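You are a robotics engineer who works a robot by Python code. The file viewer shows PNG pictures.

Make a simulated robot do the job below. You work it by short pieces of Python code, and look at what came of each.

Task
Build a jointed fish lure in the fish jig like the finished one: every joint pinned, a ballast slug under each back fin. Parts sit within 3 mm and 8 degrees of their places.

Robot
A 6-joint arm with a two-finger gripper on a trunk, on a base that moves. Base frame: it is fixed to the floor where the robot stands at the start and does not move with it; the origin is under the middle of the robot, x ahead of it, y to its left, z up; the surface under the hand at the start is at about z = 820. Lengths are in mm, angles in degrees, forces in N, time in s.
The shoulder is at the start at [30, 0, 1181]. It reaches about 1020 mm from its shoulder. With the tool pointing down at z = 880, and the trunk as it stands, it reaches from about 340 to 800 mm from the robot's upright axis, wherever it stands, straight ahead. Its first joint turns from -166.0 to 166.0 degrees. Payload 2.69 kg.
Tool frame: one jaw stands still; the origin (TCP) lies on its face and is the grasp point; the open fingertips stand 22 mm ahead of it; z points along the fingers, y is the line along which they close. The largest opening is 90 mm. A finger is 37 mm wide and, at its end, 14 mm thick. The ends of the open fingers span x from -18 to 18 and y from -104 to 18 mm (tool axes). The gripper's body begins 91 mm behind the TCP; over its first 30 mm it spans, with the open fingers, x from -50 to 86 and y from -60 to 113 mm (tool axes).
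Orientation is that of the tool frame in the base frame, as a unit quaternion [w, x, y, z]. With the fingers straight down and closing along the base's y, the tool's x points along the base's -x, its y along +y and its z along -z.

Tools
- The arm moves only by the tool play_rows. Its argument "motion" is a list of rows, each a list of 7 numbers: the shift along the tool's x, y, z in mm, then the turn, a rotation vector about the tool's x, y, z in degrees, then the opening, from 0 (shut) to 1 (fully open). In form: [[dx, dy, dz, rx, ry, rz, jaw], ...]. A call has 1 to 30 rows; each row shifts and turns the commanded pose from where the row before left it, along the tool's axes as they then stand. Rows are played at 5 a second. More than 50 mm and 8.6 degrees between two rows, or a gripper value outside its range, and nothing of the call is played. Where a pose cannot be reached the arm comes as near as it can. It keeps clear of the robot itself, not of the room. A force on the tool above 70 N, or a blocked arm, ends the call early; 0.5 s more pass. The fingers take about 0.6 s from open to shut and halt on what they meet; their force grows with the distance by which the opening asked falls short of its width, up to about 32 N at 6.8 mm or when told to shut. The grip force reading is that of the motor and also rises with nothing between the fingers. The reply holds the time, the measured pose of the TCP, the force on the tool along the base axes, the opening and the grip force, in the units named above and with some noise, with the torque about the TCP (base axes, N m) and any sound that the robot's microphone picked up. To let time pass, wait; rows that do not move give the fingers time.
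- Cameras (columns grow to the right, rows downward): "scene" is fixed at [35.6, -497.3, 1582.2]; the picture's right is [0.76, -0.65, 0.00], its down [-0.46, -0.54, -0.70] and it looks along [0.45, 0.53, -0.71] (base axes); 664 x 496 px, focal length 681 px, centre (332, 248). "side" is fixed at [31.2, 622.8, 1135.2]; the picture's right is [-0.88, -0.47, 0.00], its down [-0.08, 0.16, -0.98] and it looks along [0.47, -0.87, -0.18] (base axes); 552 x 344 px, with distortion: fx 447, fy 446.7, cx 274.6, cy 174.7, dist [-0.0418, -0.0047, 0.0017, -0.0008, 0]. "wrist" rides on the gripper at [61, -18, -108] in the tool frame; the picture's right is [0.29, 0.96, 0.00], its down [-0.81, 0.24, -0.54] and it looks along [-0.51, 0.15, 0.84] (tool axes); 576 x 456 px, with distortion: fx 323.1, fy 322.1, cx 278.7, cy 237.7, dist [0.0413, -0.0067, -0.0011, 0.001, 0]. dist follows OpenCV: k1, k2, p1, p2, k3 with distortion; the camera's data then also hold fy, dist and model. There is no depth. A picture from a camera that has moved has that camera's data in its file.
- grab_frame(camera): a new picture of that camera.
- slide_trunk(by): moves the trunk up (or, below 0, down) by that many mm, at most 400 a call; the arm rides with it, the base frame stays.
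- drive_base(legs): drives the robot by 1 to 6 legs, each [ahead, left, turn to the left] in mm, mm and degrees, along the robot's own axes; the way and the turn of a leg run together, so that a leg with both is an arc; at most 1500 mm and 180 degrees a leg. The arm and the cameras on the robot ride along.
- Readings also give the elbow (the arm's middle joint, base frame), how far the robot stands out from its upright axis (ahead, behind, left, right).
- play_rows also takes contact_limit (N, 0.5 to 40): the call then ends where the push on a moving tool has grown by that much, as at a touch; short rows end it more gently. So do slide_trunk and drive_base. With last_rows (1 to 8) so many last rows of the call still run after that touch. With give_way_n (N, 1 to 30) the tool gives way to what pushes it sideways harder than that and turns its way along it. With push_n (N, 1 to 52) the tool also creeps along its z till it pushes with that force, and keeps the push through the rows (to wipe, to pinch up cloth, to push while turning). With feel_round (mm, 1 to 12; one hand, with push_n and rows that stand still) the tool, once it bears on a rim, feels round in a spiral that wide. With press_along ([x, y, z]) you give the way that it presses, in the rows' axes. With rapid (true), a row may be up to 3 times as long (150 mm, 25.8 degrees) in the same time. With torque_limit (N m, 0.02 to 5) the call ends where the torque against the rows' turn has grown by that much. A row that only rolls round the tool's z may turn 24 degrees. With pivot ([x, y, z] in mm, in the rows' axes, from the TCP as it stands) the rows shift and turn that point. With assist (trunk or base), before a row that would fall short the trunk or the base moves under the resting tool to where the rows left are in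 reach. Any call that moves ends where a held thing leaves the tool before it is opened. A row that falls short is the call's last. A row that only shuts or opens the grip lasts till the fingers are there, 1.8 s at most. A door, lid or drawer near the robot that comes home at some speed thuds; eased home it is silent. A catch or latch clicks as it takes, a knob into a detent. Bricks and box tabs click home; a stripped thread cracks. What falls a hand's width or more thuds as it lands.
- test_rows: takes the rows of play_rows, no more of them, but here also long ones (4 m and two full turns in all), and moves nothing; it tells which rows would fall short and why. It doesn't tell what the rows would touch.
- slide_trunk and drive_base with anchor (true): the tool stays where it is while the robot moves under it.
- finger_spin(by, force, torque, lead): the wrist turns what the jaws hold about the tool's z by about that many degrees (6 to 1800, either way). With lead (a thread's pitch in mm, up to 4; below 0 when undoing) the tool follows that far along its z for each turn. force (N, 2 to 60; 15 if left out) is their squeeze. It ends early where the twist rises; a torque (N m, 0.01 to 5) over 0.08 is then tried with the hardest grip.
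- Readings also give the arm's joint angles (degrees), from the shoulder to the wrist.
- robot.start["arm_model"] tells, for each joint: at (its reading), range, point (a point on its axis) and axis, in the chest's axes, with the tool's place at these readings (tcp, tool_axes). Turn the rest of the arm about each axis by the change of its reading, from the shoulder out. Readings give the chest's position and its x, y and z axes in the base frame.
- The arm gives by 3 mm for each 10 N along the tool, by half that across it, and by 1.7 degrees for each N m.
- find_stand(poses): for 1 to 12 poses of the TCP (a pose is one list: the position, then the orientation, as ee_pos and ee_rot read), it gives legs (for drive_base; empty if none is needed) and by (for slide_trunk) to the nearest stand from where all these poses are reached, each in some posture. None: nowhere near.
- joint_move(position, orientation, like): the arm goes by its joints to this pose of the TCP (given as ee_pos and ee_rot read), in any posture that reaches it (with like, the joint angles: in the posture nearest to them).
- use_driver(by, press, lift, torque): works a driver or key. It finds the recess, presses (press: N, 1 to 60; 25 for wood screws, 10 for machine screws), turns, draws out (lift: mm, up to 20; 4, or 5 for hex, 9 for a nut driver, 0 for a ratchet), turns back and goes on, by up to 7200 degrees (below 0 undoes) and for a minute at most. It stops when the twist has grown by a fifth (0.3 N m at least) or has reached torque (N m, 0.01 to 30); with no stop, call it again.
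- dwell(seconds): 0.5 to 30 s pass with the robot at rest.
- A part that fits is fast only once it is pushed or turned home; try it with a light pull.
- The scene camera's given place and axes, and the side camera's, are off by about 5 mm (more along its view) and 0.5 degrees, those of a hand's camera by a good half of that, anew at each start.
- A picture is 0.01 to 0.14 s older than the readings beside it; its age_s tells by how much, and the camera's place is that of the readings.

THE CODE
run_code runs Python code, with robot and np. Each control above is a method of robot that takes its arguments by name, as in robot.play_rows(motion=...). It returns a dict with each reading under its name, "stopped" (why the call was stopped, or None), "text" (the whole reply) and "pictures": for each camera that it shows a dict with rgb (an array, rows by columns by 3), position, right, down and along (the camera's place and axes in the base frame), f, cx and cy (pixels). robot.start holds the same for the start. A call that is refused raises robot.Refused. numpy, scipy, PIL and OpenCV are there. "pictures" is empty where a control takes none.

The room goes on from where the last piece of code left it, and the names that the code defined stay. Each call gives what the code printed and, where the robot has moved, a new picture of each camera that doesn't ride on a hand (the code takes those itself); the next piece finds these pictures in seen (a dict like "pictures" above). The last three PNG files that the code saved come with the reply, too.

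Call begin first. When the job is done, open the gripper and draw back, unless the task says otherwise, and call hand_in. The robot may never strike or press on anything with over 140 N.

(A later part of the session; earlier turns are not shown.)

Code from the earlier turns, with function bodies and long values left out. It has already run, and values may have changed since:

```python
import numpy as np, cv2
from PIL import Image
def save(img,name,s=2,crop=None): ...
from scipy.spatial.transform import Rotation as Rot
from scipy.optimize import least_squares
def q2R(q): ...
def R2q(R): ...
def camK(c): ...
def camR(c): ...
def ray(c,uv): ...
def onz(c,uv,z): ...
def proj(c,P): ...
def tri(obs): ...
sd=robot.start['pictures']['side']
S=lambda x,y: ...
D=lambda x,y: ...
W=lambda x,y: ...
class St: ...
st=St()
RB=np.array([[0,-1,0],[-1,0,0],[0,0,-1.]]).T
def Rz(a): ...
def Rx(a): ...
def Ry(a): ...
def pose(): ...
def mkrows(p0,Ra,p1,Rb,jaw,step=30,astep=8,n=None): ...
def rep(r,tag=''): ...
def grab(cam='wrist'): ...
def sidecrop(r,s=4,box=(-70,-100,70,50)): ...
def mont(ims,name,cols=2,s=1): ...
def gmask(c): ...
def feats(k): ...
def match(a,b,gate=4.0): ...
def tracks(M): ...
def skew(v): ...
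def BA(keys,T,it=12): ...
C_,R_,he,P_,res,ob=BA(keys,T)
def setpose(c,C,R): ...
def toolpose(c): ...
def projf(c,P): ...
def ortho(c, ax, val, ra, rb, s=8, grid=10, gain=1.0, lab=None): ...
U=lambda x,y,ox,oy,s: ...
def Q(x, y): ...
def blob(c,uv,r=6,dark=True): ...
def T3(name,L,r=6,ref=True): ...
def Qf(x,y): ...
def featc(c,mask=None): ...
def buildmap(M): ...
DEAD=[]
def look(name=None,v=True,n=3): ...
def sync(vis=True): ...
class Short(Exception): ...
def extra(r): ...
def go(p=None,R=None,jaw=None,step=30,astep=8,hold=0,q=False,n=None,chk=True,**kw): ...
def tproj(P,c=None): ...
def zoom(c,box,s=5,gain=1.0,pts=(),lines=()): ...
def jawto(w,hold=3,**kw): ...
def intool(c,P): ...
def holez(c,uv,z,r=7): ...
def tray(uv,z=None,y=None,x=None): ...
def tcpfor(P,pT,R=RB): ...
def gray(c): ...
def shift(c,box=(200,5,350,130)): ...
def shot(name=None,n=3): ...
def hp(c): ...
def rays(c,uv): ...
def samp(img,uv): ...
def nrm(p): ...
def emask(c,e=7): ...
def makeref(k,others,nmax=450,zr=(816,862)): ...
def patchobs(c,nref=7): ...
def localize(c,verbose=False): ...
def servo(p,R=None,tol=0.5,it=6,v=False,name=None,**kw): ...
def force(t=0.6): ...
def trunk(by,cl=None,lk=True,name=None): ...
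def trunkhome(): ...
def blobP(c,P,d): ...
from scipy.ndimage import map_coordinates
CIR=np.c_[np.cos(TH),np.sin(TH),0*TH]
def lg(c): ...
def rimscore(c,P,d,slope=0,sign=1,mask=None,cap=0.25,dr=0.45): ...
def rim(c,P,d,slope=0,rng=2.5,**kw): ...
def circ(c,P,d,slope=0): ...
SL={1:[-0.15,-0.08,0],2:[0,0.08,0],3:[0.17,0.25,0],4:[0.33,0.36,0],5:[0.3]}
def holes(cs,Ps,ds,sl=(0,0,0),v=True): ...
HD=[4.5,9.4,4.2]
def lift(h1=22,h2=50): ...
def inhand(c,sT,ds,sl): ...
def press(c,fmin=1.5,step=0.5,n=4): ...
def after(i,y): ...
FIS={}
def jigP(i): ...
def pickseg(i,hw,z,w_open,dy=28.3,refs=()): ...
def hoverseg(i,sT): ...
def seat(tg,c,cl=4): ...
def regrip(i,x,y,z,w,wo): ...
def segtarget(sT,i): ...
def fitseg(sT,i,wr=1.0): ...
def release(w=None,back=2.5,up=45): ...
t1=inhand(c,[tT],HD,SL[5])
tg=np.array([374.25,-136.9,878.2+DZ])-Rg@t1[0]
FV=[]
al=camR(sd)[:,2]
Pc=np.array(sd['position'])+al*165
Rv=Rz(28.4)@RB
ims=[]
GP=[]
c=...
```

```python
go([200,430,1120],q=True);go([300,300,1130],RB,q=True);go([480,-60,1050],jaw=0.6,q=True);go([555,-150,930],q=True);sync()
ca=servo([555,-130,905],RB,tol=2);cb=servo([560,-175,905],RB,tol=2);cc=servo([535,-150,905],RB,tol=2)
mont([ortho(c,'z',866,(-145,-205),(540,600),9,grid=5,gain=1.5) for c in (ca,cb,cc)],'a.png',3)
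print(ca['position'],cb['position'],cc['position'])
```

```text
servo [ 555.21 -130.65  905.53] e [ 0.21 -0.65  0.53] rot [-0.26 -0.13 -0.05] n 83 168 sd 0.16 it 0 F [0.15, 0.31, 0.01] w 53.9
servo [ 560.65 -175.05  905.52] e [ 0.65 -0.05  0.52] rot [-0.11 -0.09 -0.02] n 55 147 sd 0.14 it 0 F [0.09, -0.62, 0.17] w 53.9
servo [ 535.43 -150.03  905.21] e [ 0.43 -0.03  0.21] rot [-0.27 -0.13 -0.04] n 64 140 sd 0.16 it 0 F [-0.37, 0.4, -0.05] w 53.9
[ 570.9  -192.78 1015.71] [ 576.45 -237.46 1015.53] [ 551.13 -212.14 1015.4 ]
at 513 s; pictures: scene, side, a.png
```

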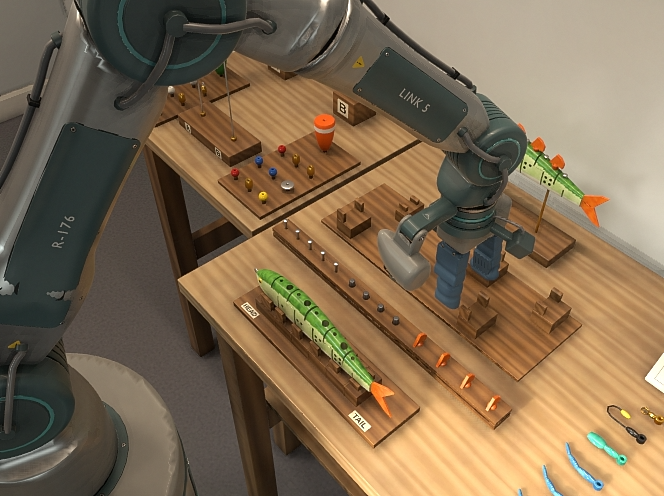

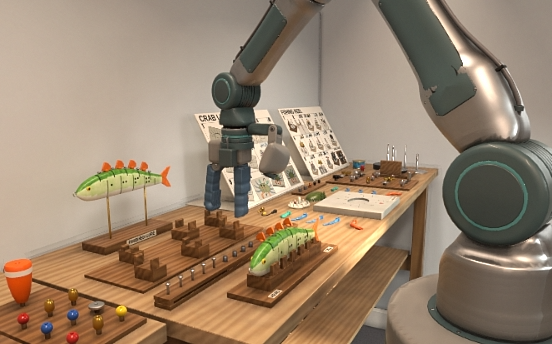

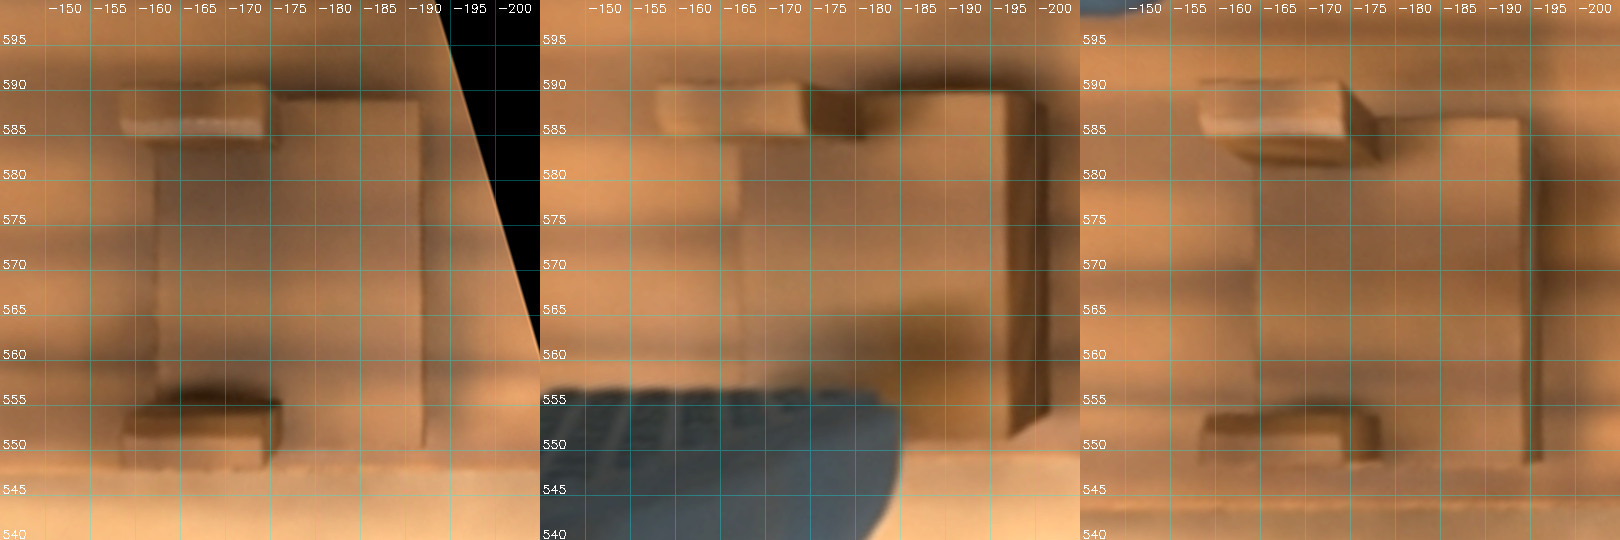

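```python
def touch(zexp,start=2.0,step=0.6,fmin=1.3,n=14):
    c=look(v=False);F0=force(1.0)
    r=robot.slide_trunk(by=float(zexp+start-c['tcp'][2]),contact_limit=4);st.last=r;st.cp[2]=zexp+start
    for i in range(n):
        F=force(0.8)-F0
        if np.linalg.norm(F)>fmin: break
        r=robot.slide_trunk(by=-step);st.last=r;st.cp[2]-=step
    c=look(v=False);print('touch',c['tcp'],'F',F,'T',st.last['wrist_torque'],'w',st.last['gripper_width'],'steps',i)
    return c,F
def up(by):
    st.last=robot.slide_trunk(by=float(by));st.cp[2]+=by
jawto(9,q=True)
servo([595,-166.3,896],RB,tol=0.6);c,F=touch(888.5);up(8);sync()
for f,ze in ((574.3,880),(577.6,878),(579.6,876),(580.6,875)):
    servo([f,-166.3,895],RB,tol=2);servo([f,-166.3,886],RB,tol=(0.3,1,1));c,F=touch(ze);up(886-c['tcp'][2]);sync()
go(st.cp+[0,0,30],q=True);trunkhome()
```

```text
servo [ 595.27 -165.75  896.11] e [0.27 0.55 0.11] rot [-0.21 -0.03 -0.04] n 31 109 sd 0.19 it 1 F [0.63, 0.45, 0.14] w 9.5
touch [ 596.13 -166.24  888.28] F [-0.48  0.17  2.05] T [0.0, 0.02, 0.0] w 9.5 steps 5
servo [ 575.14 -166.03  894.61] e [ 0.84  0.27 -0.39] rot [-0.16 -0.17  0.03] n 42 125 sd 0.17 it 0 F [-0.68, -0.08, -0.28] w 9.5
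servo [ 574.1  -166.59  886.33] e [-0.2  -0.29  0.33] rot [-0.11 -0.1  -0.02] n 42 116 sd 0.17 it 5 F [0.04, 0.19, 0.4] w 9.5
touch [ 574.66 -166.51  878.61] F [-0.25  0.07  2.56] T [0.0, -0.05, 0.03] w 9.3 steps 7
servo [ 578.65 -165.94  894.85] e [ 1.05  0.36 -0.15] rot [-0.12 -0.06 -0.  ] n 45 123 sd 0.17 it 0 F [-0.02, 0.13, -0.23] w 9.3
servo [ 577.31 -166.03  886.17] e [-0.29  0.27  0.17] rot [-0.16 -0.16 -0.02] n 31 112 sd 0.19 it 3 F [-0.05, 0.15, 0.19] w 9.3
touch [ 577.44 -166.49  878.22] F [ 0.53 -0.88  0.9 ] T [-0.04, -0.03, 0.0] w 9.6 steps 4
servo [ 579.95 -166.47  895.2 ] e [ 0.35 -0.17  0.2 ] rot [-0.15 -0.14  0.01] n 49 118 sd 0.17 it 0 F [0.3, 0.0, 0.12] w 9.6
servo [ 579.73 -166.18  885.91] e [ 0.13  0.12 -0.09] rot [-0.12 -0.08 -0.01] n 37 111 sd 0.18 it 0 F [0.31, 0.07, -0.18] w 9.6
touch [ 580.65 -166.33  876.64] F [0.04 0.1  1.51] T [0.0, -0.07, 0.03] w 9.2 steps 4
servo [ 581.22 -166.46  895.55] e [ 0.62 -0.16  0.55] rot [0.27 0.38 0.01] n 40 121 sd 0.17 it 0 F [-0.02, -0.16, 0.62] w 9.6
servo [ 580.9  -166.    885.96] e [ 0.3   0.3  -0.04] rot [0.22 0.31 0.  ] n 31 110 sd 0.18 it 4 F [0.24, 0.12, -0.25] w 9.6
touch [ 581.06 -166.38  876.11] F [ 1.34 -1.45  2.81] T [-0.05, -0.07, 0.0] w 9.6 steps 4
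at 584 s; pictures: scene, side
```

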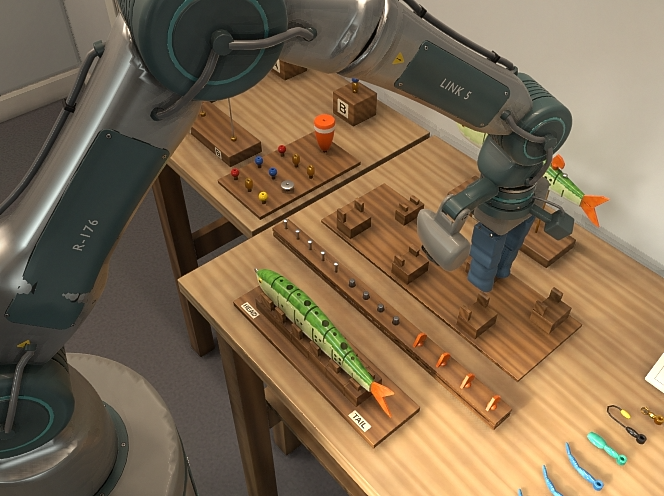

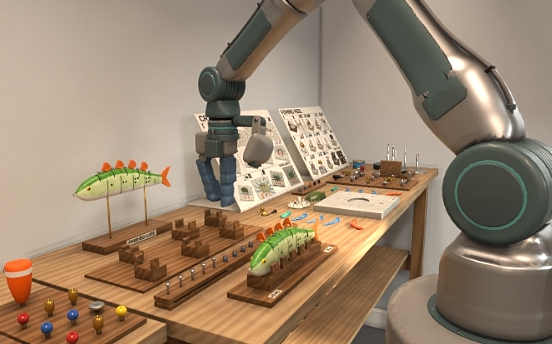

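```python
def rimscore(c,P,d,slope=0,sign=1,mask=None,cap=0.25,dr=0.45):
    P=np.array(P,float);ci=CIR.copy();ci[:,2]=slope*ci[:,1]
    if mask is not None: ci=ci[mask]
    X=P[...,None,None,:]+np.array([d/2-dr,d/2+dr])[:,None,None]*ci
    uv=projf(c,X)
    if sign==2:   # chroma edge: grey metal inside, wood outside
        if 'ch' not in c:
            f=c['rgb'].astype(np.float32)+8;c['ch']=cv2.GaussianBlur(np.log(f[...,0]/f[...,2]),(0,0),0.5)
        v=map_coordinates(c['ch'],[uv[...,1],uv[...,0]],order=1,mode='nearest');g=v[...,1,:]-v[...,0,:];return g.mean(-1)
    v=map_coordinates(lg(c),[uv[...,1],uv[...,0]],order=1,mode='nearest')
    g=sign*(v[...,1,:]-v[...,0,:]);return (cap*np.tanh(g/cap)).mean(-1)
go([520,-100,930],jaw=0.6,q=True);sync()
SV=[]
for i,(x,y) in enumerate([(462,-50),(462,10),(462,70),(462,125),(462,170),(435,140),(490,140),(490,40),(435,40)]):
    SV.append(servo([x,y,900],RB,tol=3,name='sv%d'%i))
PINS=[]
for y in (138,108,78,48,18):
    P=np.array([478.1,y,854.4]);obs=[];dd=[]
    for c in SV:
        uv=proj(c,P)[0]
        if 15<uv[0]<560 and 12<uv[1]<260 and gmask(c)[int(uv[1]),int(uv[0])]:
            X,d1,s=rim(c,P,7,sign=2,rng=2);obs.append((c,proj(c,X)[0]));dd.append(round(d1,2))
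    X,e=tri(obs);print(X,e,dd);PINS.append(X)
mont([ortho(SV[k],'z',854.4,(150,95),(465,492),12,grid=5,gain=1.2) for k in (2,3,4,5,6)],'a.png',2)
```

```text
servo [461.08 -49.72 900.21] e [-0.92  0.28  0.21] rot [-0.06 -0.07  0.01] n 79 176 sd 0.12 it 0 F [-0.58, 0.48, -0.11] w 54.4
servo [459.73   9.58 899.62] e [-2.27 -0.42 -0.38] rot [-0.12  0.01 -0.03] n 72 195 sd 0.12 it 0 F [-0.1, 0.62, 0.46] w 54.4
servo [463.56  68.46 900.63] e [ 1.56 -1.54  0.63] rot [ 0.03  0.1  -0.01] n 92 158 sd 0.12 it 0 F [0.33, 0.29, -0.05] w 54.4
servo [462.68 124.49 901.36] e [ 0.68 -0.51  1.36] rot [ 0.15  0.14 -0.04] n 69 77 sd 0.17 it 0 F [0.03, 0.88, 0.38] w 54.4
servo [461.26 170.05 899.93] e [-0.74  0.05 -0.07] rot [ 0.21  0.12 -0.04] n 53 50 sd 0.19 it 0 F [0.04, 0.86, 0.3] w 54.4
servo [433.91 140.62 900.39] e [-1.09  0.62  0.39] rot [ 0.34  0.06 -0.02] n 61 61 sd 0.17 it 0 F [-0.05, -0.57, 0.09] w 54.4
servo [491.25 139.86 899.77] e [ 1.25 -0.14 -0.23] rot [ 0.27  0.24 -0.03] n 71 108 sd 0.16 it 0 F [0.8, 0.7, -0.05] w 54.4
servo [490.15  37.96 900.4 ] e [ 0.15 -2.04  0.4 ] rot [ 0.44  0.11 -0.03] n 106 177 sd 0.13 it 0 F [0.05, -0.95, -0.26] w 54.4
servo [436.44  39.71 899.03] e [ 1.44 -0.29 -0.97] rot [ 0.28  0.13 -0.04] n 79 124 sd 0.13 it 0 F [-0.63, 0.23, -0.36] w 54.4
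[477.73 138.01 855.08] [0.2, 0.3, 0.1] [np.float64(7.5), np.float64(7.5), np.float64(7.5)]
[477.91 107.98 854.88] [0.2, 0.1, 0.2, 0.2, 0.3] [np.float64(7.47), np.float64(7.5), np.float64(7.3), np.float64(7.5), np.float64(7.5)]
[478.05  77.89 855.08] [0.2, 0.1, 0.3, 0.1] [np.float64(7.47), np.float64(7.42), np.float64(7.4), np.float64(7.5)]
[478.09  47.7  855.29] [0.2, 0.3, 0.1] [np.float64(7.41), np.float64(7.5), np.float64(7.38)]
[478.32  17.84 854.94] [0.3, 0.2, 0.1, 0.1] [np.float64(7.5), np.float64(7.4), np.float64(7.5), np.float64(7.43)]
at 595 s; pictures: scene, side, a.png
```

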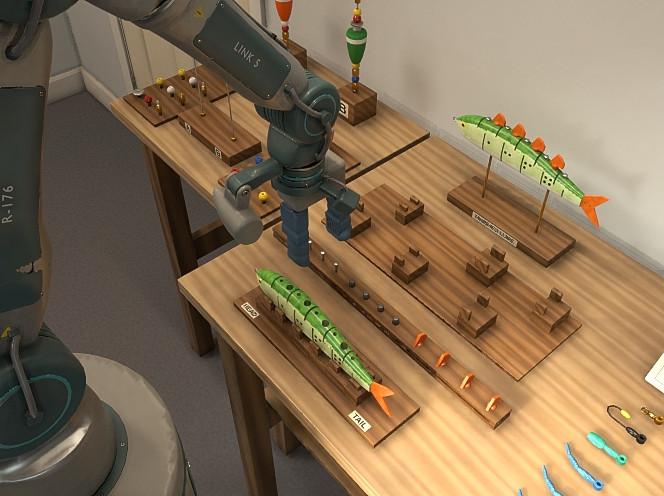

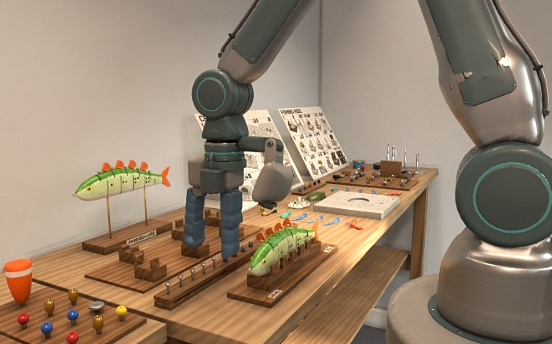

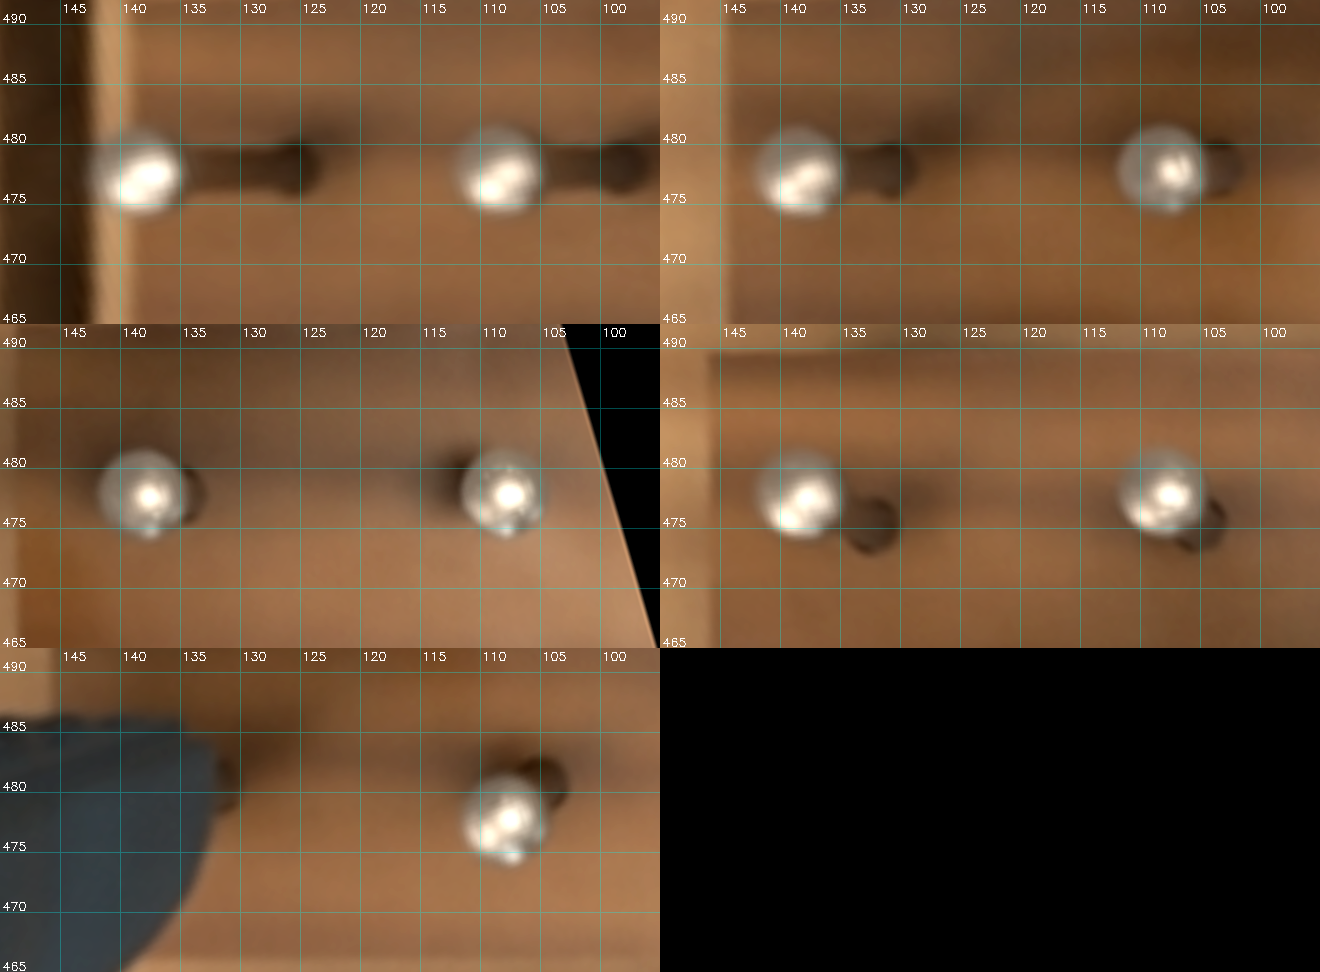

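```python
RP=Ry(5)@RB
def pinapproach(k,xo=8):
    P=PINS[k]
    go([470,P[1]+xo,915],RP,jaw=15/90,q=True);sync()
    t0=P-RP@np.array([xo,-6.0,5.5])
    c=servo(t0+[0,0,23],RP,tol=0.9)
    c=servo(t0+[0,0,3],RP,tol=(0.8,0.8,0.8),contact_limit=3,step=10)
    assert not st.last['stopped']
    t1=P-RP@np.array([xo,-3.3,5.6])
    c=servo(t1,RP,tol=(0.35,0.8,0.3),it=8)
    X,d,s=rim(c,P,7.2,sign=2,rng=2);print('head',X,'in tool',intool(c,X),'tip z',(c['tcp']+c['tR']@[0,1,22])[2])
    return c
c=pinapproach(0)
Image.fromarray(zoom(c,(200,130,340,260),7,1.4)).save('a.png')
```

```text
servo [471.76 146.09 883.5 ] e [-0.47  0.08 -0.58] rot [ 0.09 -0.06  0.4 ] n 25 18 sd 0.25 it 0 F [0.18, 0.3, -0.09] w 15.3
servo [472.2  145.88 863.85] e [-0.03 -0.13 -0.23] rot [ 0.15 -0.06  0.41] n 37 20 sd 0.23 it 1 F [-0.06, -0.23, 0.16] w 15.3
servo [475.18 145.88 860.67] e [ 0.25 -0.13 -0.28] rot [ 0.11 -0.11  0.36] n 37 27 sd 0.23 it 0 F [0.13, 0.07, -0.03] w 15.3
head [478.19 138.03 855.08] in tool [ 7.88 -3.43  5.3 ] tip z 838.8322964922525
at 600 s; pictures: scene, side, a.png
```

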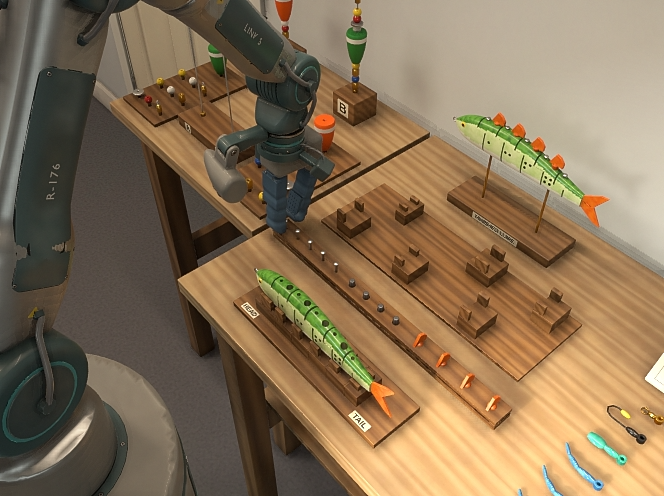

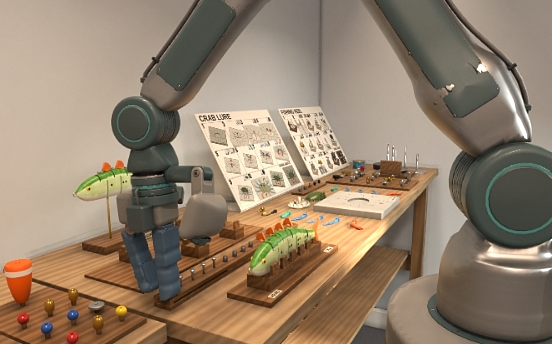

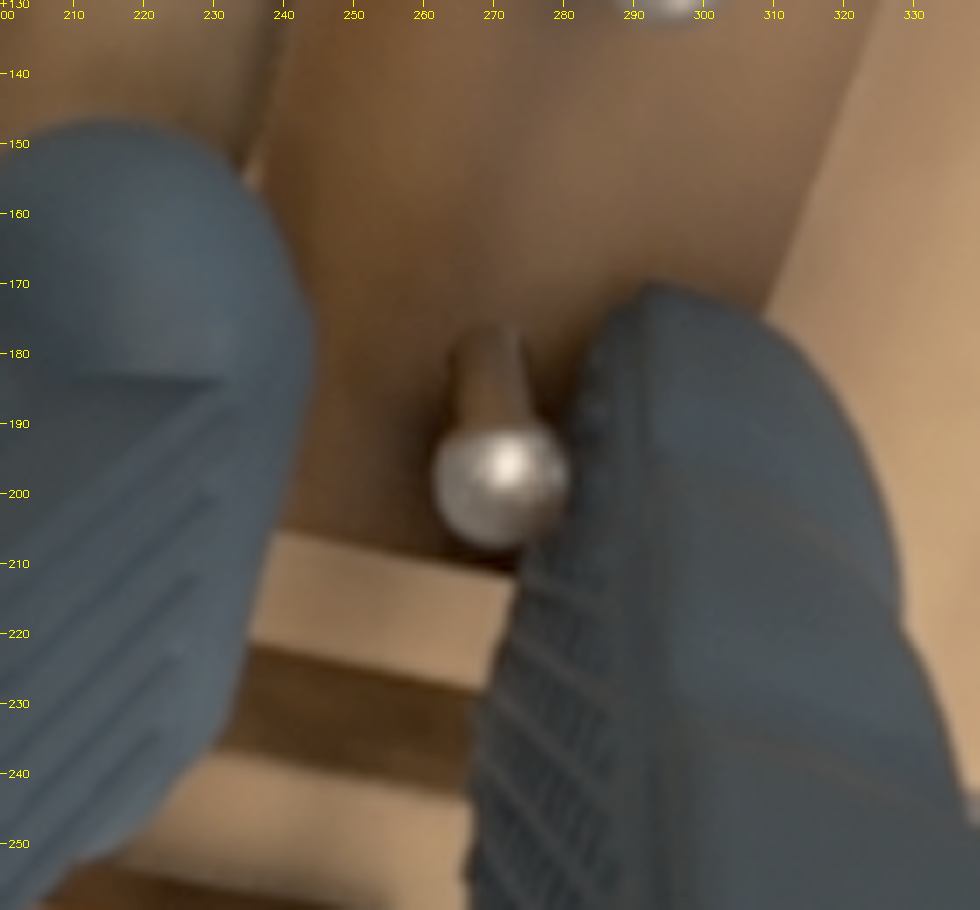

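```python
c0=c
r=jawto(3.0);print(r.get('mean force'))
c1=look();X,d,s=rim(c1,PINS[0],7.2,sign=2,rng=2);print('head',X,intool(c1,X))
mont([zoom(x,(220,140,320,240),7,1.4) for x in (c0,c1)],'a.png',2)
```

```text
t 601.5 p [474.3 148.1 861.9] err [-0.76  2.15  1.1 ] rerr [0.01 0.19 0.32] F [-2.0, 0.2, -0.1] w 6.6 g 31.2 stop None 
[-0.51, 0.13, 0.04]
  loc n 28 19 22 sd [0.26 0.21 0.23] tcp [474.33 146.28 860.74] -cp [-0.73  0.34 -0.06] rot [0.02 0.17 0.3 ]
head [478.38 139.17 855.08] [ 7.14 -4.51  5.28]
at 602 s; pictures: scene, side, a.png
```

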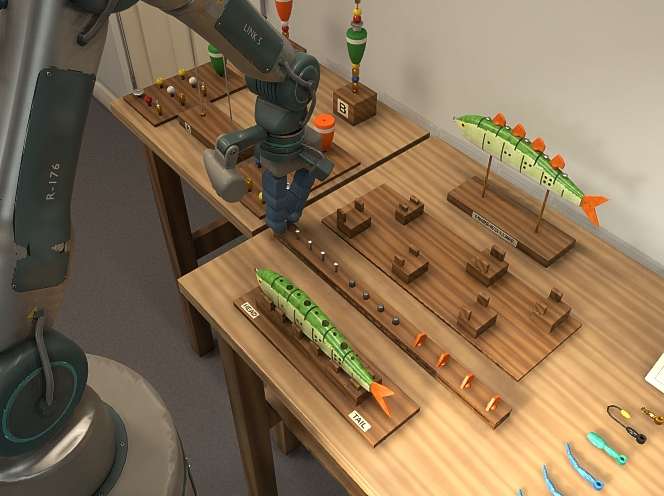

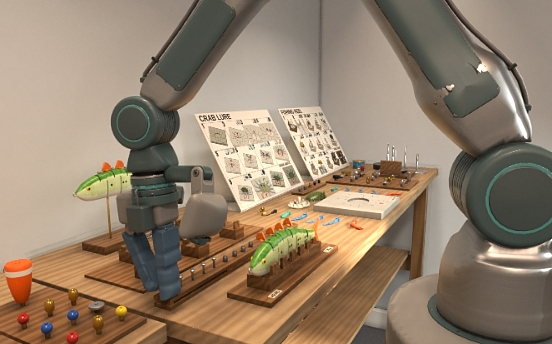

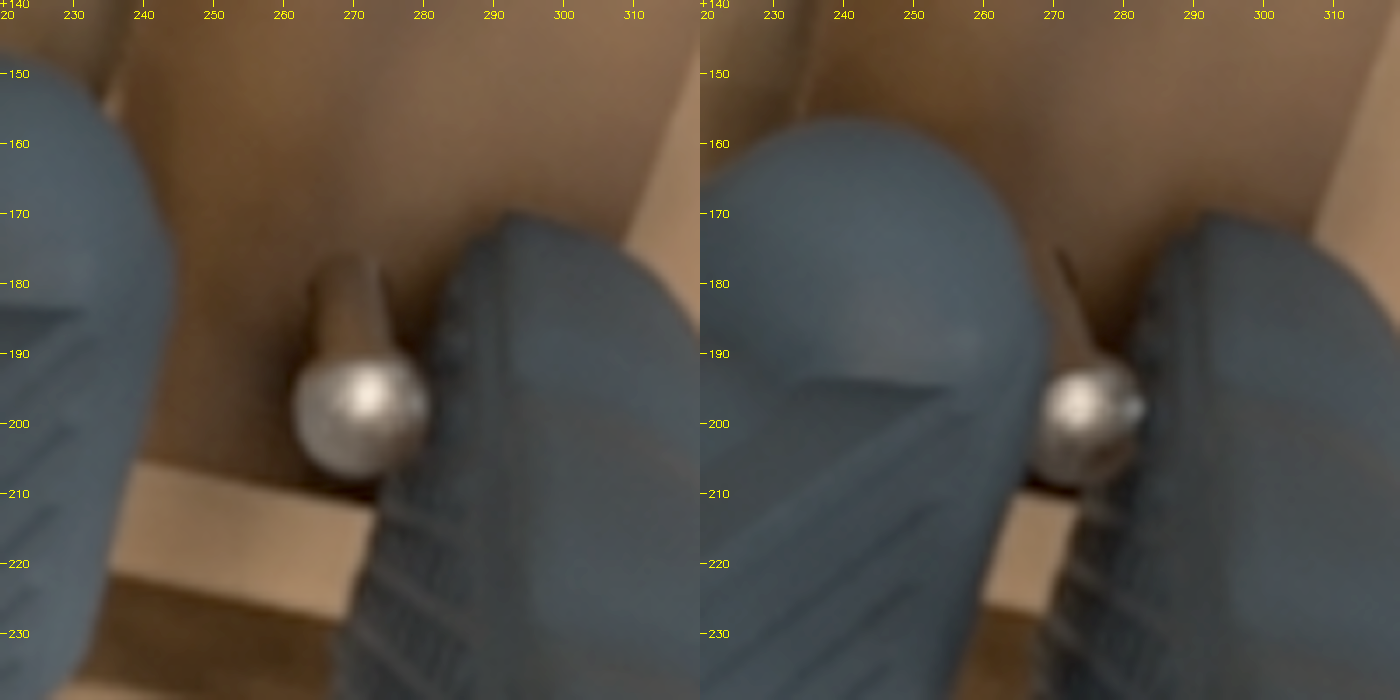

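```python
print(force(1.5))
cs=[c1]
for by in (5,8,15):
    c,F,r=trunk(by);cs.append(c)
mont([zoom(x,(240,140,310,230),6,1.6) for x in cs],'a.png',4)
```

```text
[-1.37 -0.1  -0.12]
trunk 5 tcp [474.91 145.72 865.42] F [ 0.11 -0.08 -0.63] T [-0.01, 0.0, -0.03] w 6.6 g 30.9  
trunk 8 tcp [474.74 145.72 873.36] F [ 0.09  0.22 -0.13] T [0.01, -0.02, 0.03] w 6.6 g 31.1  
trunk 15 tcp [475.03 145.98 888.46] F [-0.35  0.36  0.1 ] T [0.01, 0.01, 0.03] w 6.6 g 31.2
at 607 s; pictures: scene, side, a.png
```

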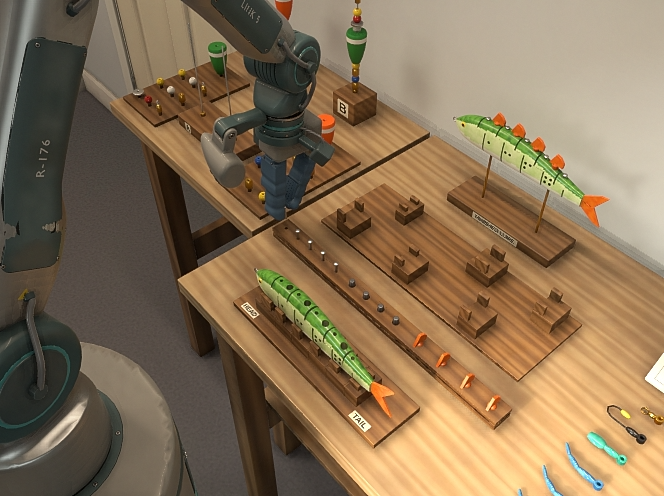

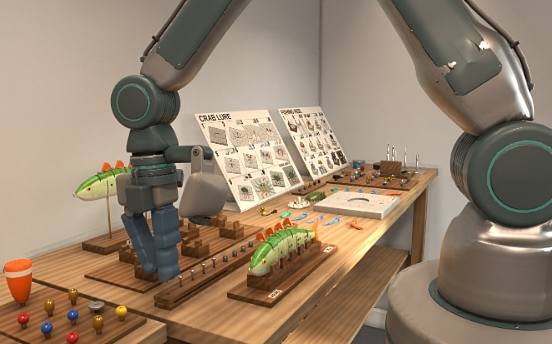

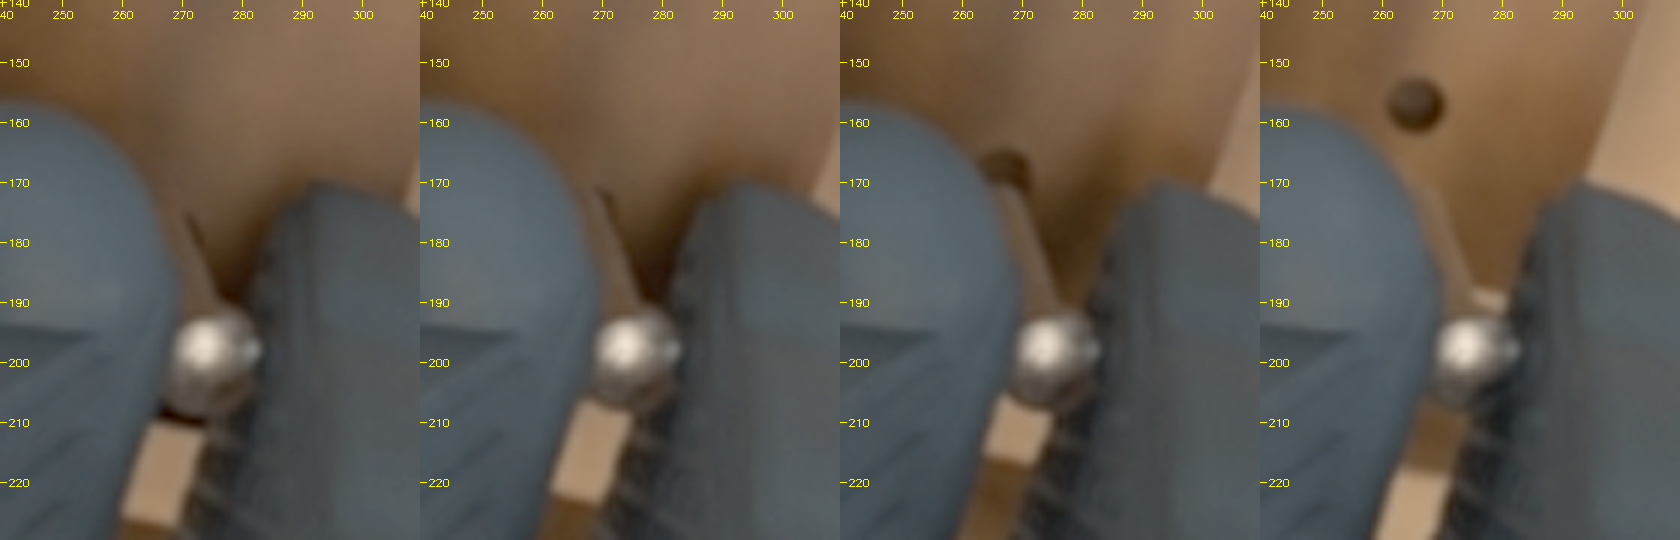

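```python
def sideshot(n=4):
    cs=[grab('side') for i in range(n)];c=dict(cs[0]);c['rgb']=np.mean([x['rgb'] for x in cs],0).astype(np.uint8)
    w=shot(n=1);C0=w['position']+camR(w)@he[:3];R_0=camR(w)@Rot.from_rotvec(he[3:]).as_matrix();setpose(w,C0,R_0);c['tcp'],c['tR']=toolpose(w);c['wr']=w
    return c
PSH=np.array([108,479.5,1132.])
def showside(R,yaws=(28.4,88.4)):
    go([st.cp[0],st.cp[1],1000],q=True);go([400,150,1110],q=True);go([290,300,1140],R,q=True);go([190,430,1140],Rz(yaws[0])@R,q=True)
    out=[]
    for a in yaws:
        go(PSH,Rz(a)@R,hold=3,q=True);out.append(sideshot())
    return out
def comeback(R):
    go([190,430,1140],q=True);go([290,300,1140],R,q=True);go([380,60,1060],q=True)
DEAD.append((np.array([470,130,830]),np.array([486,146,860])))
go(st.cp+[0,0,40],q=True);trunkhome()
ss=showside(RP)
for s in ss: print(s['tcp'],proj(s,s['tcp']))
mont([zoom(s,(210,60,340,220),6,1.3) for s in ss],'a.png',2)
```

```text
[ 106.1   476.43 1135.26] [[283.76  94.66]]
[ 106.04  476.03 1132.88] [[284.39 101.26]]
at 619 s; pictures: scene, side, a.png
```

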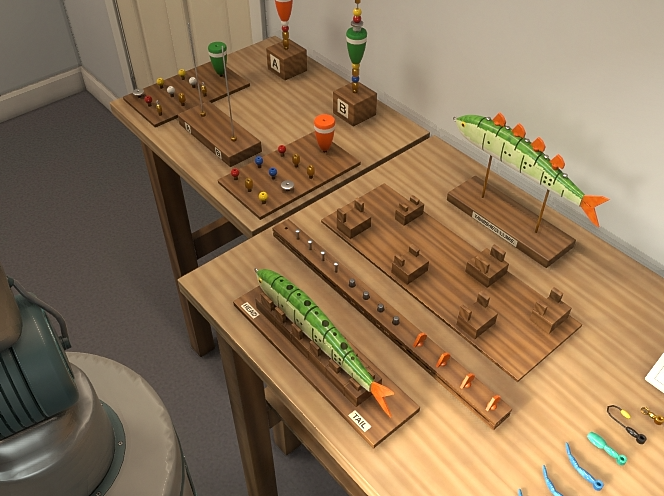

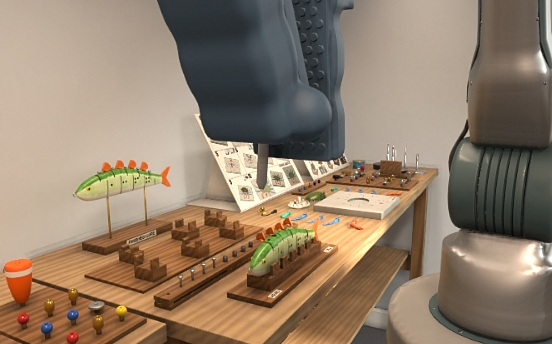

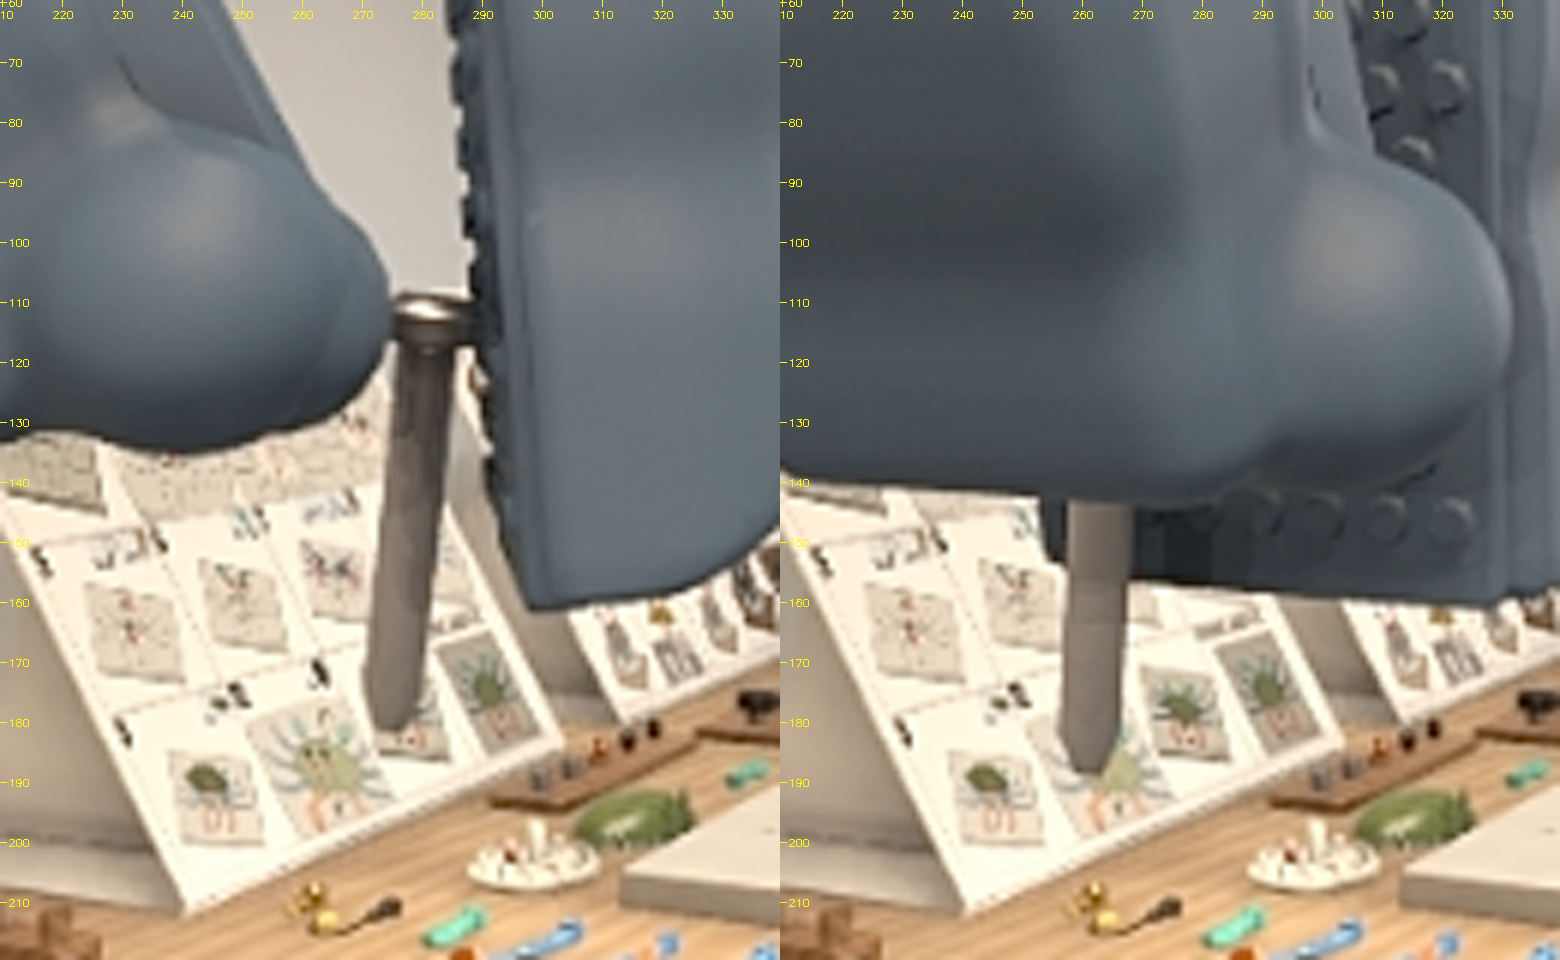

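```python
def pinfit(ss,hw,A,B):
    # hw: head centre in wrist px; A: side view 0 (head px, tip px); B: side view 1 two axis px
    def dirv(x): return Rx(x[0])@Ry(x[1])@np.array([0,0,1.])
    Hh=tray(hw,z=5.0)
    def f(x):
        d=dirv(x);s=ss[0];h=s['tcp']+s['tR']@Hh;t=s['tcp']+s['tR']@(Hh+d*x[2]);u=proj(s,[h,t]);r=list((u[1]-u[0])-(np.array(A[1])-A[0]))
        s=ss[1];u=proj(s,[s['tcp']+s['tR']@(Hh+d*k) for k in (12,25)]);sl=(u[1,0]-u[0,0])/(u[1,1]-u[0,1])
        r.append((B[1][0]-B[0][0])-sl*(B[1][1]-B[0][1]));return r
    x=least_squares(f,[8,0,27]).x;d=dirv(x);T=Hh+d*x[2];print('head',Hh,'tilt',x,'tip',T,'tip px',tproj([T]));return Hh,d,T
Hh,dv,Tp=pinfit(ss,(273.8,199.7),((281.3,112.5),(274.6,181.2)),((262.95,145),(261.1,181)))
def upright(dv,yaw=0):
    a=RB@dv;b=np.array([0,0,-1.]);ax=np.cross(a,b);return Rz(yaw)@Rot.from_rotvec(ax/np.linalg.norm(ax)*np.arccos(a@b)).as_matrix()@RB
Ri=upright(dv);print(Ri)
LM={('p',i):(FIS[i][0],4.5,SL[i][0]) for i in range(1,6)};LM.update({('s',i):(FIS[i][1],9.25,SL[i][1]) for i in range(1,5)})
GM=None
def lmoff(c,keys,v=True):
    E=[]
    for k in keys:
        P,d,s=LM[k];uv=proj(c,P)[0]
        if not(18<uv[1]<440): continue
        X,d1,sc_=rim(c,P,d,s,rng=2)
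        if v: print('    lm',k,uv.round(0),(X-P)[:2],round(d1,2),round(sc_,2))
        if sc_>0.15: E.append(X-P)
    return np.mean(E,0) if E else np.zeros(3)
comeback(Ri);sync()
hp1=FIS[1][0];tg=hp1-Ri@Tp
go(tg+[0,0,45],Ri,q=True);c=servo(tg+[0,0,18],Ri,tol=0.6)
lmoff(c,[('p',1),('s',1),('p',2),('s',2)]);print(proj(c,c['tcp']+c['tR']@Tp))
Image.fromarray(zoom(c,(200,40,340,230),5,1.4,pts=tproj([Hh,Tp]))).save('a.png')
```

```text
head [ 8.13 -2.08  5.  ] tilt [10.64  0.25 26.85] tip [ 8.25 -7.04 31.38] tip px [[264.35 171.22]]
[[-0.   -0.98 -0.18]
 [-1.   -0.    0.  ]
 [-0.    0.18 -0.98]]
servo [373.45  15.71 952.79] e [0.6  0.09 0.45] rot [-0.34 -0.18 -0.04] n 1 4 sd 0.46 it 2 F [-0.27, -0.11, -0.16] w 6.6
    lm ('p', 1) [261. 157.] [-0.23 -0.4 ] 4.38 0.24
    lm ('s', 1) [271. 121.] [-0.06  0.06] 8.97 0.2
    lm ('p', 2) [281.  81.] [-0.03 -0.12] 4.72 0.24
    lm ('s', 2) [294.  32.] [-0.06  0.06] 9.34 0.21
[[264.35 171.22]]
at 629 s; pictures: scene, side, a.png
```

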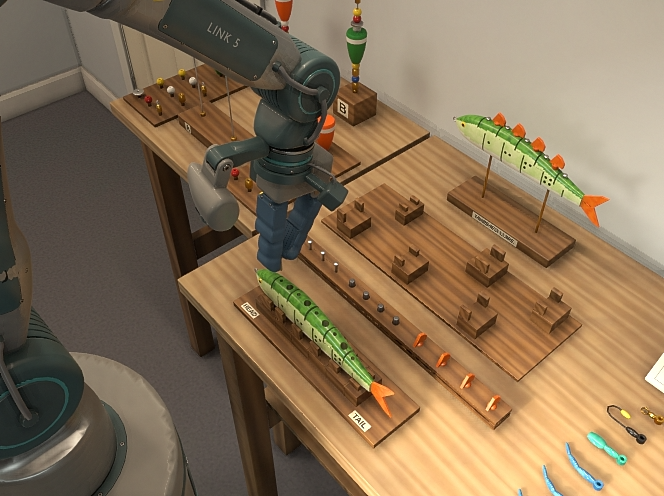

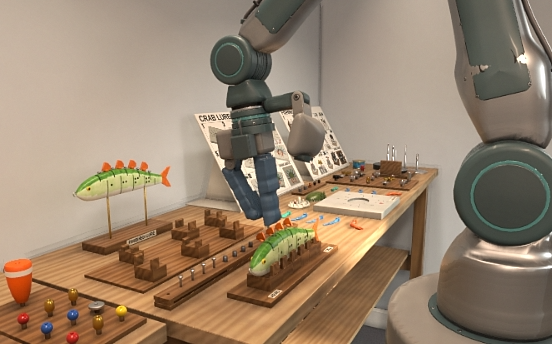

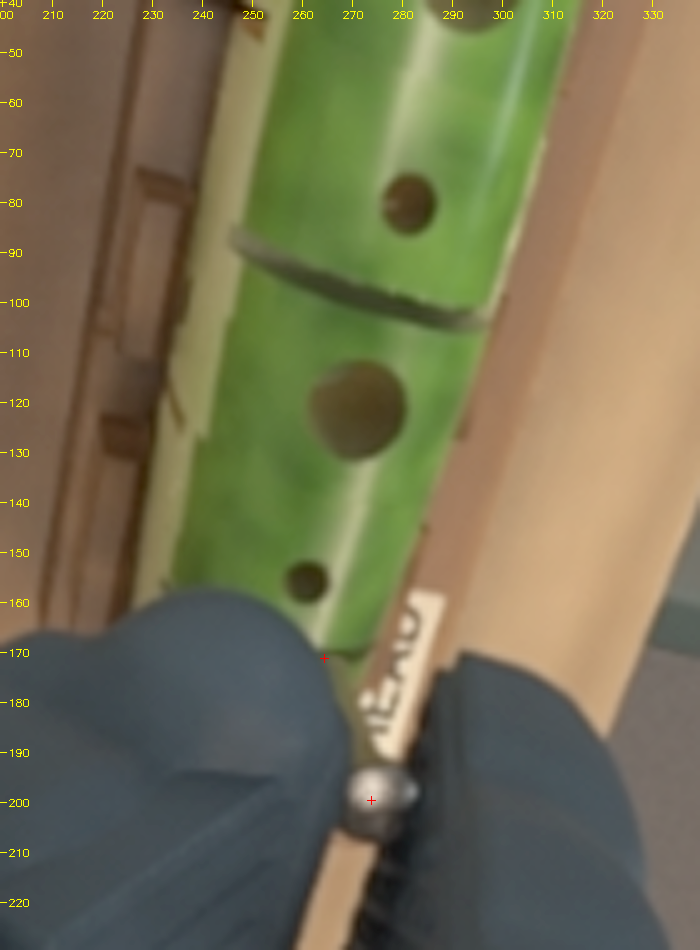

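```python
loc_patch=localize;ACT=[]
def lochole(c,keys,vmax=150):
    C0,R0_=c['position'].copy(),camR(c);sds=np.maximum(c['sd']*1.5,[.4,.4,.4,.08,.08,.08]);P=[];U_=[]
    for k in keys:
        X0,d,s=LM[k];uv=proj(c,X0)[0];rr=d*1.3
        if not(rr+3<uv[1]<vmax-rr): continue
        X,d1,sc_=rim(c,X0,d,s,rng=2)
        if sc_>0.13 and np.linalg.norm(X-X0)<1.8: P.append(X0);U_.append(proj(c,X)[0])
    c['nl']=len(P)
    if not P: return c
    P=np.array(P);U_=np.array(U_);cc=dict(c)
    def f(x):
        setpose(cc,C0+x[:3],R0_@Rot.from_rotvec(np.radians(x[3:])).as_matrix());return np.r_[((projf(cc,P)-U_)/0.3).ravel(),x/sds]
    o=least_squares(f,np.zeros(6),loss='soft_l1');f(o.x);setpose(c,cc['position'],camR(cc));c['tcp'],c['tR']=toolpose(c);c['lres']=np.abs(o.fun[:-6]).max()*0.3
    return c
def localize(c,verbose=False):
    loc_patch(c,verbose)
    if ACT and c['position'][0]<450+60*(abs(c['tR'][0,2])>0.3): lochole(c,ACT)
    return c
ACT[:]=list(LM)
def tipnow(c,T): return c['tcp']+c['tR']@T
def servotip(P,T,R,tol,it=8,**kw):
    c=servo(np.array(P)-R@T,R,tol=tol,it=it,**kw);print('   tip err',tipnow(c,T)-P,'landmarks',c.get('nl'),round(c.get('lres',0),2));return c
c=servotip(hp1+[0,0,3],Tp,Ri,(0.35,0.35,1))
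Image.fromarray(zoom(c,(220,100,320,220),6,1.4,pts=tproj([Hh,Tp]),lines=[circ(c,hp1,4.8)])).save('a.png')
for by in (-3,-2,-2,-2,-2):
    c,F,r=trunk(by);print('     tip',tipnow(c,Tp)-hp1,c.get('nl'))
    if np.linalg.norm(F)>1.5: break
Image.fromarray(zoom(c,(220,100,320,220),6,1.4,pts=tproj([Hh,Tp]),lines=[circ(c,hp1,4.8)])).save('b.png')
```

```text
servo [372.99  15.62 938.17] e [ 0.14 -0.    0.84] rot [-0.3  -0.23 -0.09] n 3 2 sd 0.55 it 0 F [0.25, -0.09, -0.67] w 6.6
   tip err [ 0.26 -0.17  0.88] landmarks 3 0.18
trunk -3 tcp [373.3   16.39 934.97] F [0.36 0.   0.11] T [-0.02, -0.01, 0.03] w 6.6 g 31.1  
     tip [0.57 0.56 0.7 ] 3
trunk -2 tcp [373.67  15.73 933.01] F [0.01 0.07 0.11] T [0.02, 0.0, -0.02] w 6.6 g 30.8  
     tip [ 0.97 -0.13 -1.25] 3
trunk -2 tcp [373.19  15.67 930.91] F [-0.15 -0.14 -0.01] T [-0.01, -0.01, 0.03] w 6.6 g 30.9  
     tip [ 0.45 -0.16 -3.36] 3
trunk -2 tcp [373.27  16.33 928.16] F [ 0.18 -0.22 -0.06] T [0.01, 0.01, -0.04] w 6.6 g 31.3  
     tip [ 0.48  0.48 -6.12] 3
trunk -2 tcp [373.51  15.69 927.75] F [-0.59  0.55  1.4 ] T [0.02, 0.0, -0.03] w 6.6 g 30.9  
     tip [ 0.75 -0.13 -6.53] 2
at 635 s; pictures: scene, side, a.png, b.png
```

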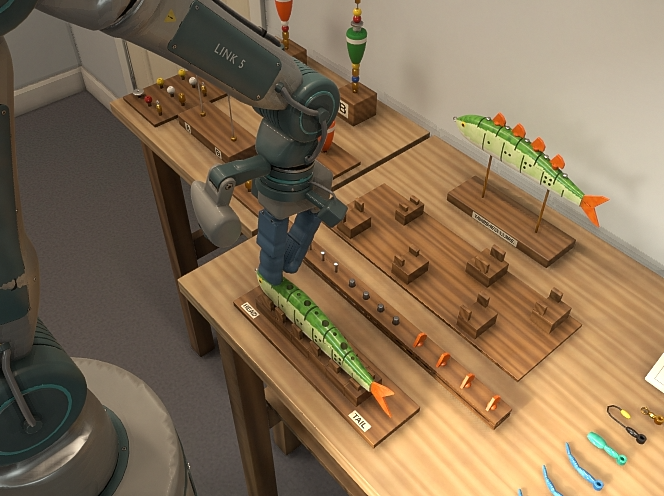

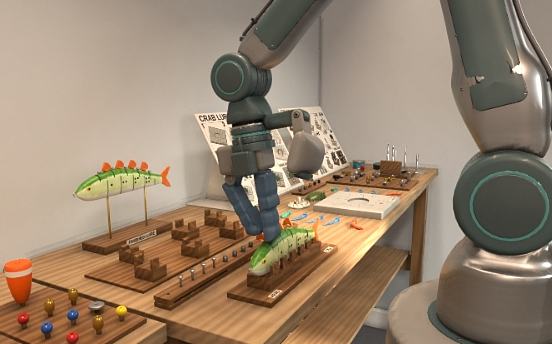

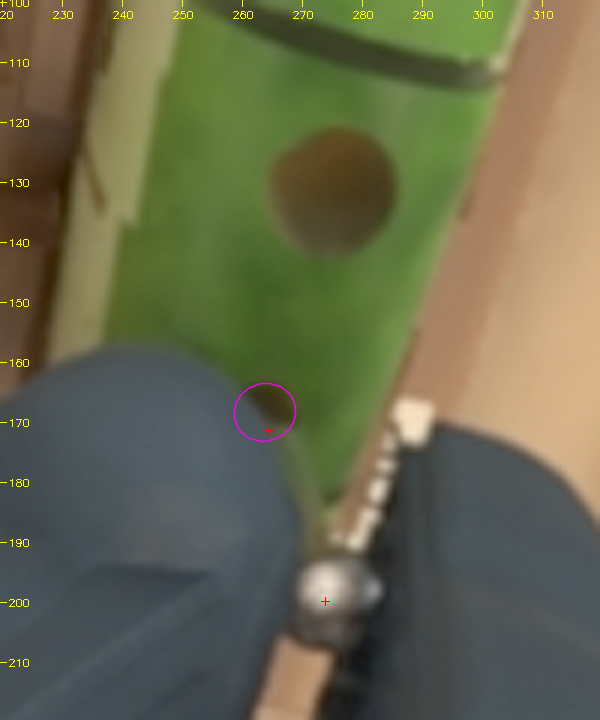

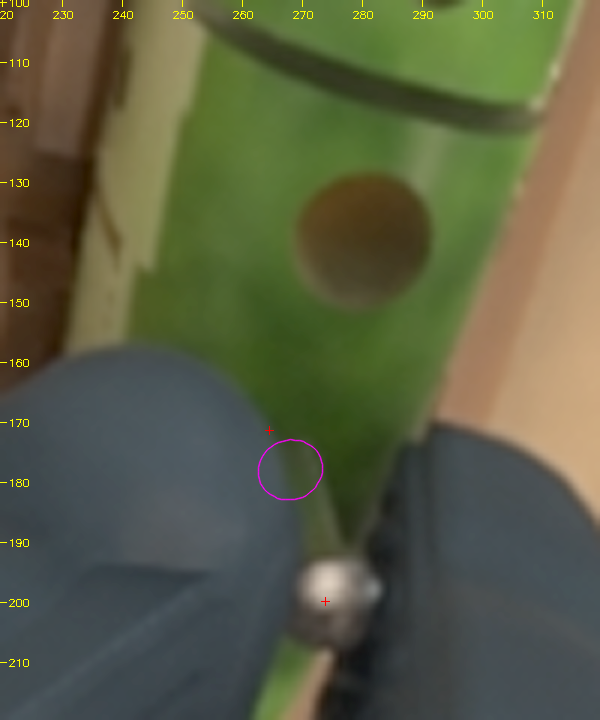

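```python
up(0.5)
r=jawto(14);print(r['text'].split('\n')[-1])
ca=look(v=False)
go(st.cp+[-2,0,1],hold=1,q=True);go(st.cp+[0,0,25],step=8,q=True);jawto(40,q=True)
cb=servo([358,-15,945],RB,tol=3)
mont([zoom(ca,(220,100,320,230),6,1.4),zoom(cb,(190,150,290,280),6,1.4,pts=proj(cb,[hp1,hp1+[0,0,10],hp1+[0,0,20]]))],'a.png',2)
save(sideshot()['rgb'],'b.png',6,(230,200,350,290))
```

```text
t 636.9 p [372.8  17.8 927.5] err [-0.12  2.18  0.25] rerr [-0.42 -0.26 -0.04] F [0.4, -0.4, -0.2] w 14.3 g 0.1 stop None 
chest axes: [[1.0, 0.0, -0.002], [0.0, 1.0, -0.0001], [0.002, 0.0001, 1.0]]
servo [357.93 -14.77 944.61] e [-0.07  0.23 -0.39] rot [-0.27 -0.18 -0.18] n 26 19 sd 0.28 it 0 F [0.29, -0.87, -0.89] w 39.9
at 641 s; pictures: scene, side, a.png, b.png
```

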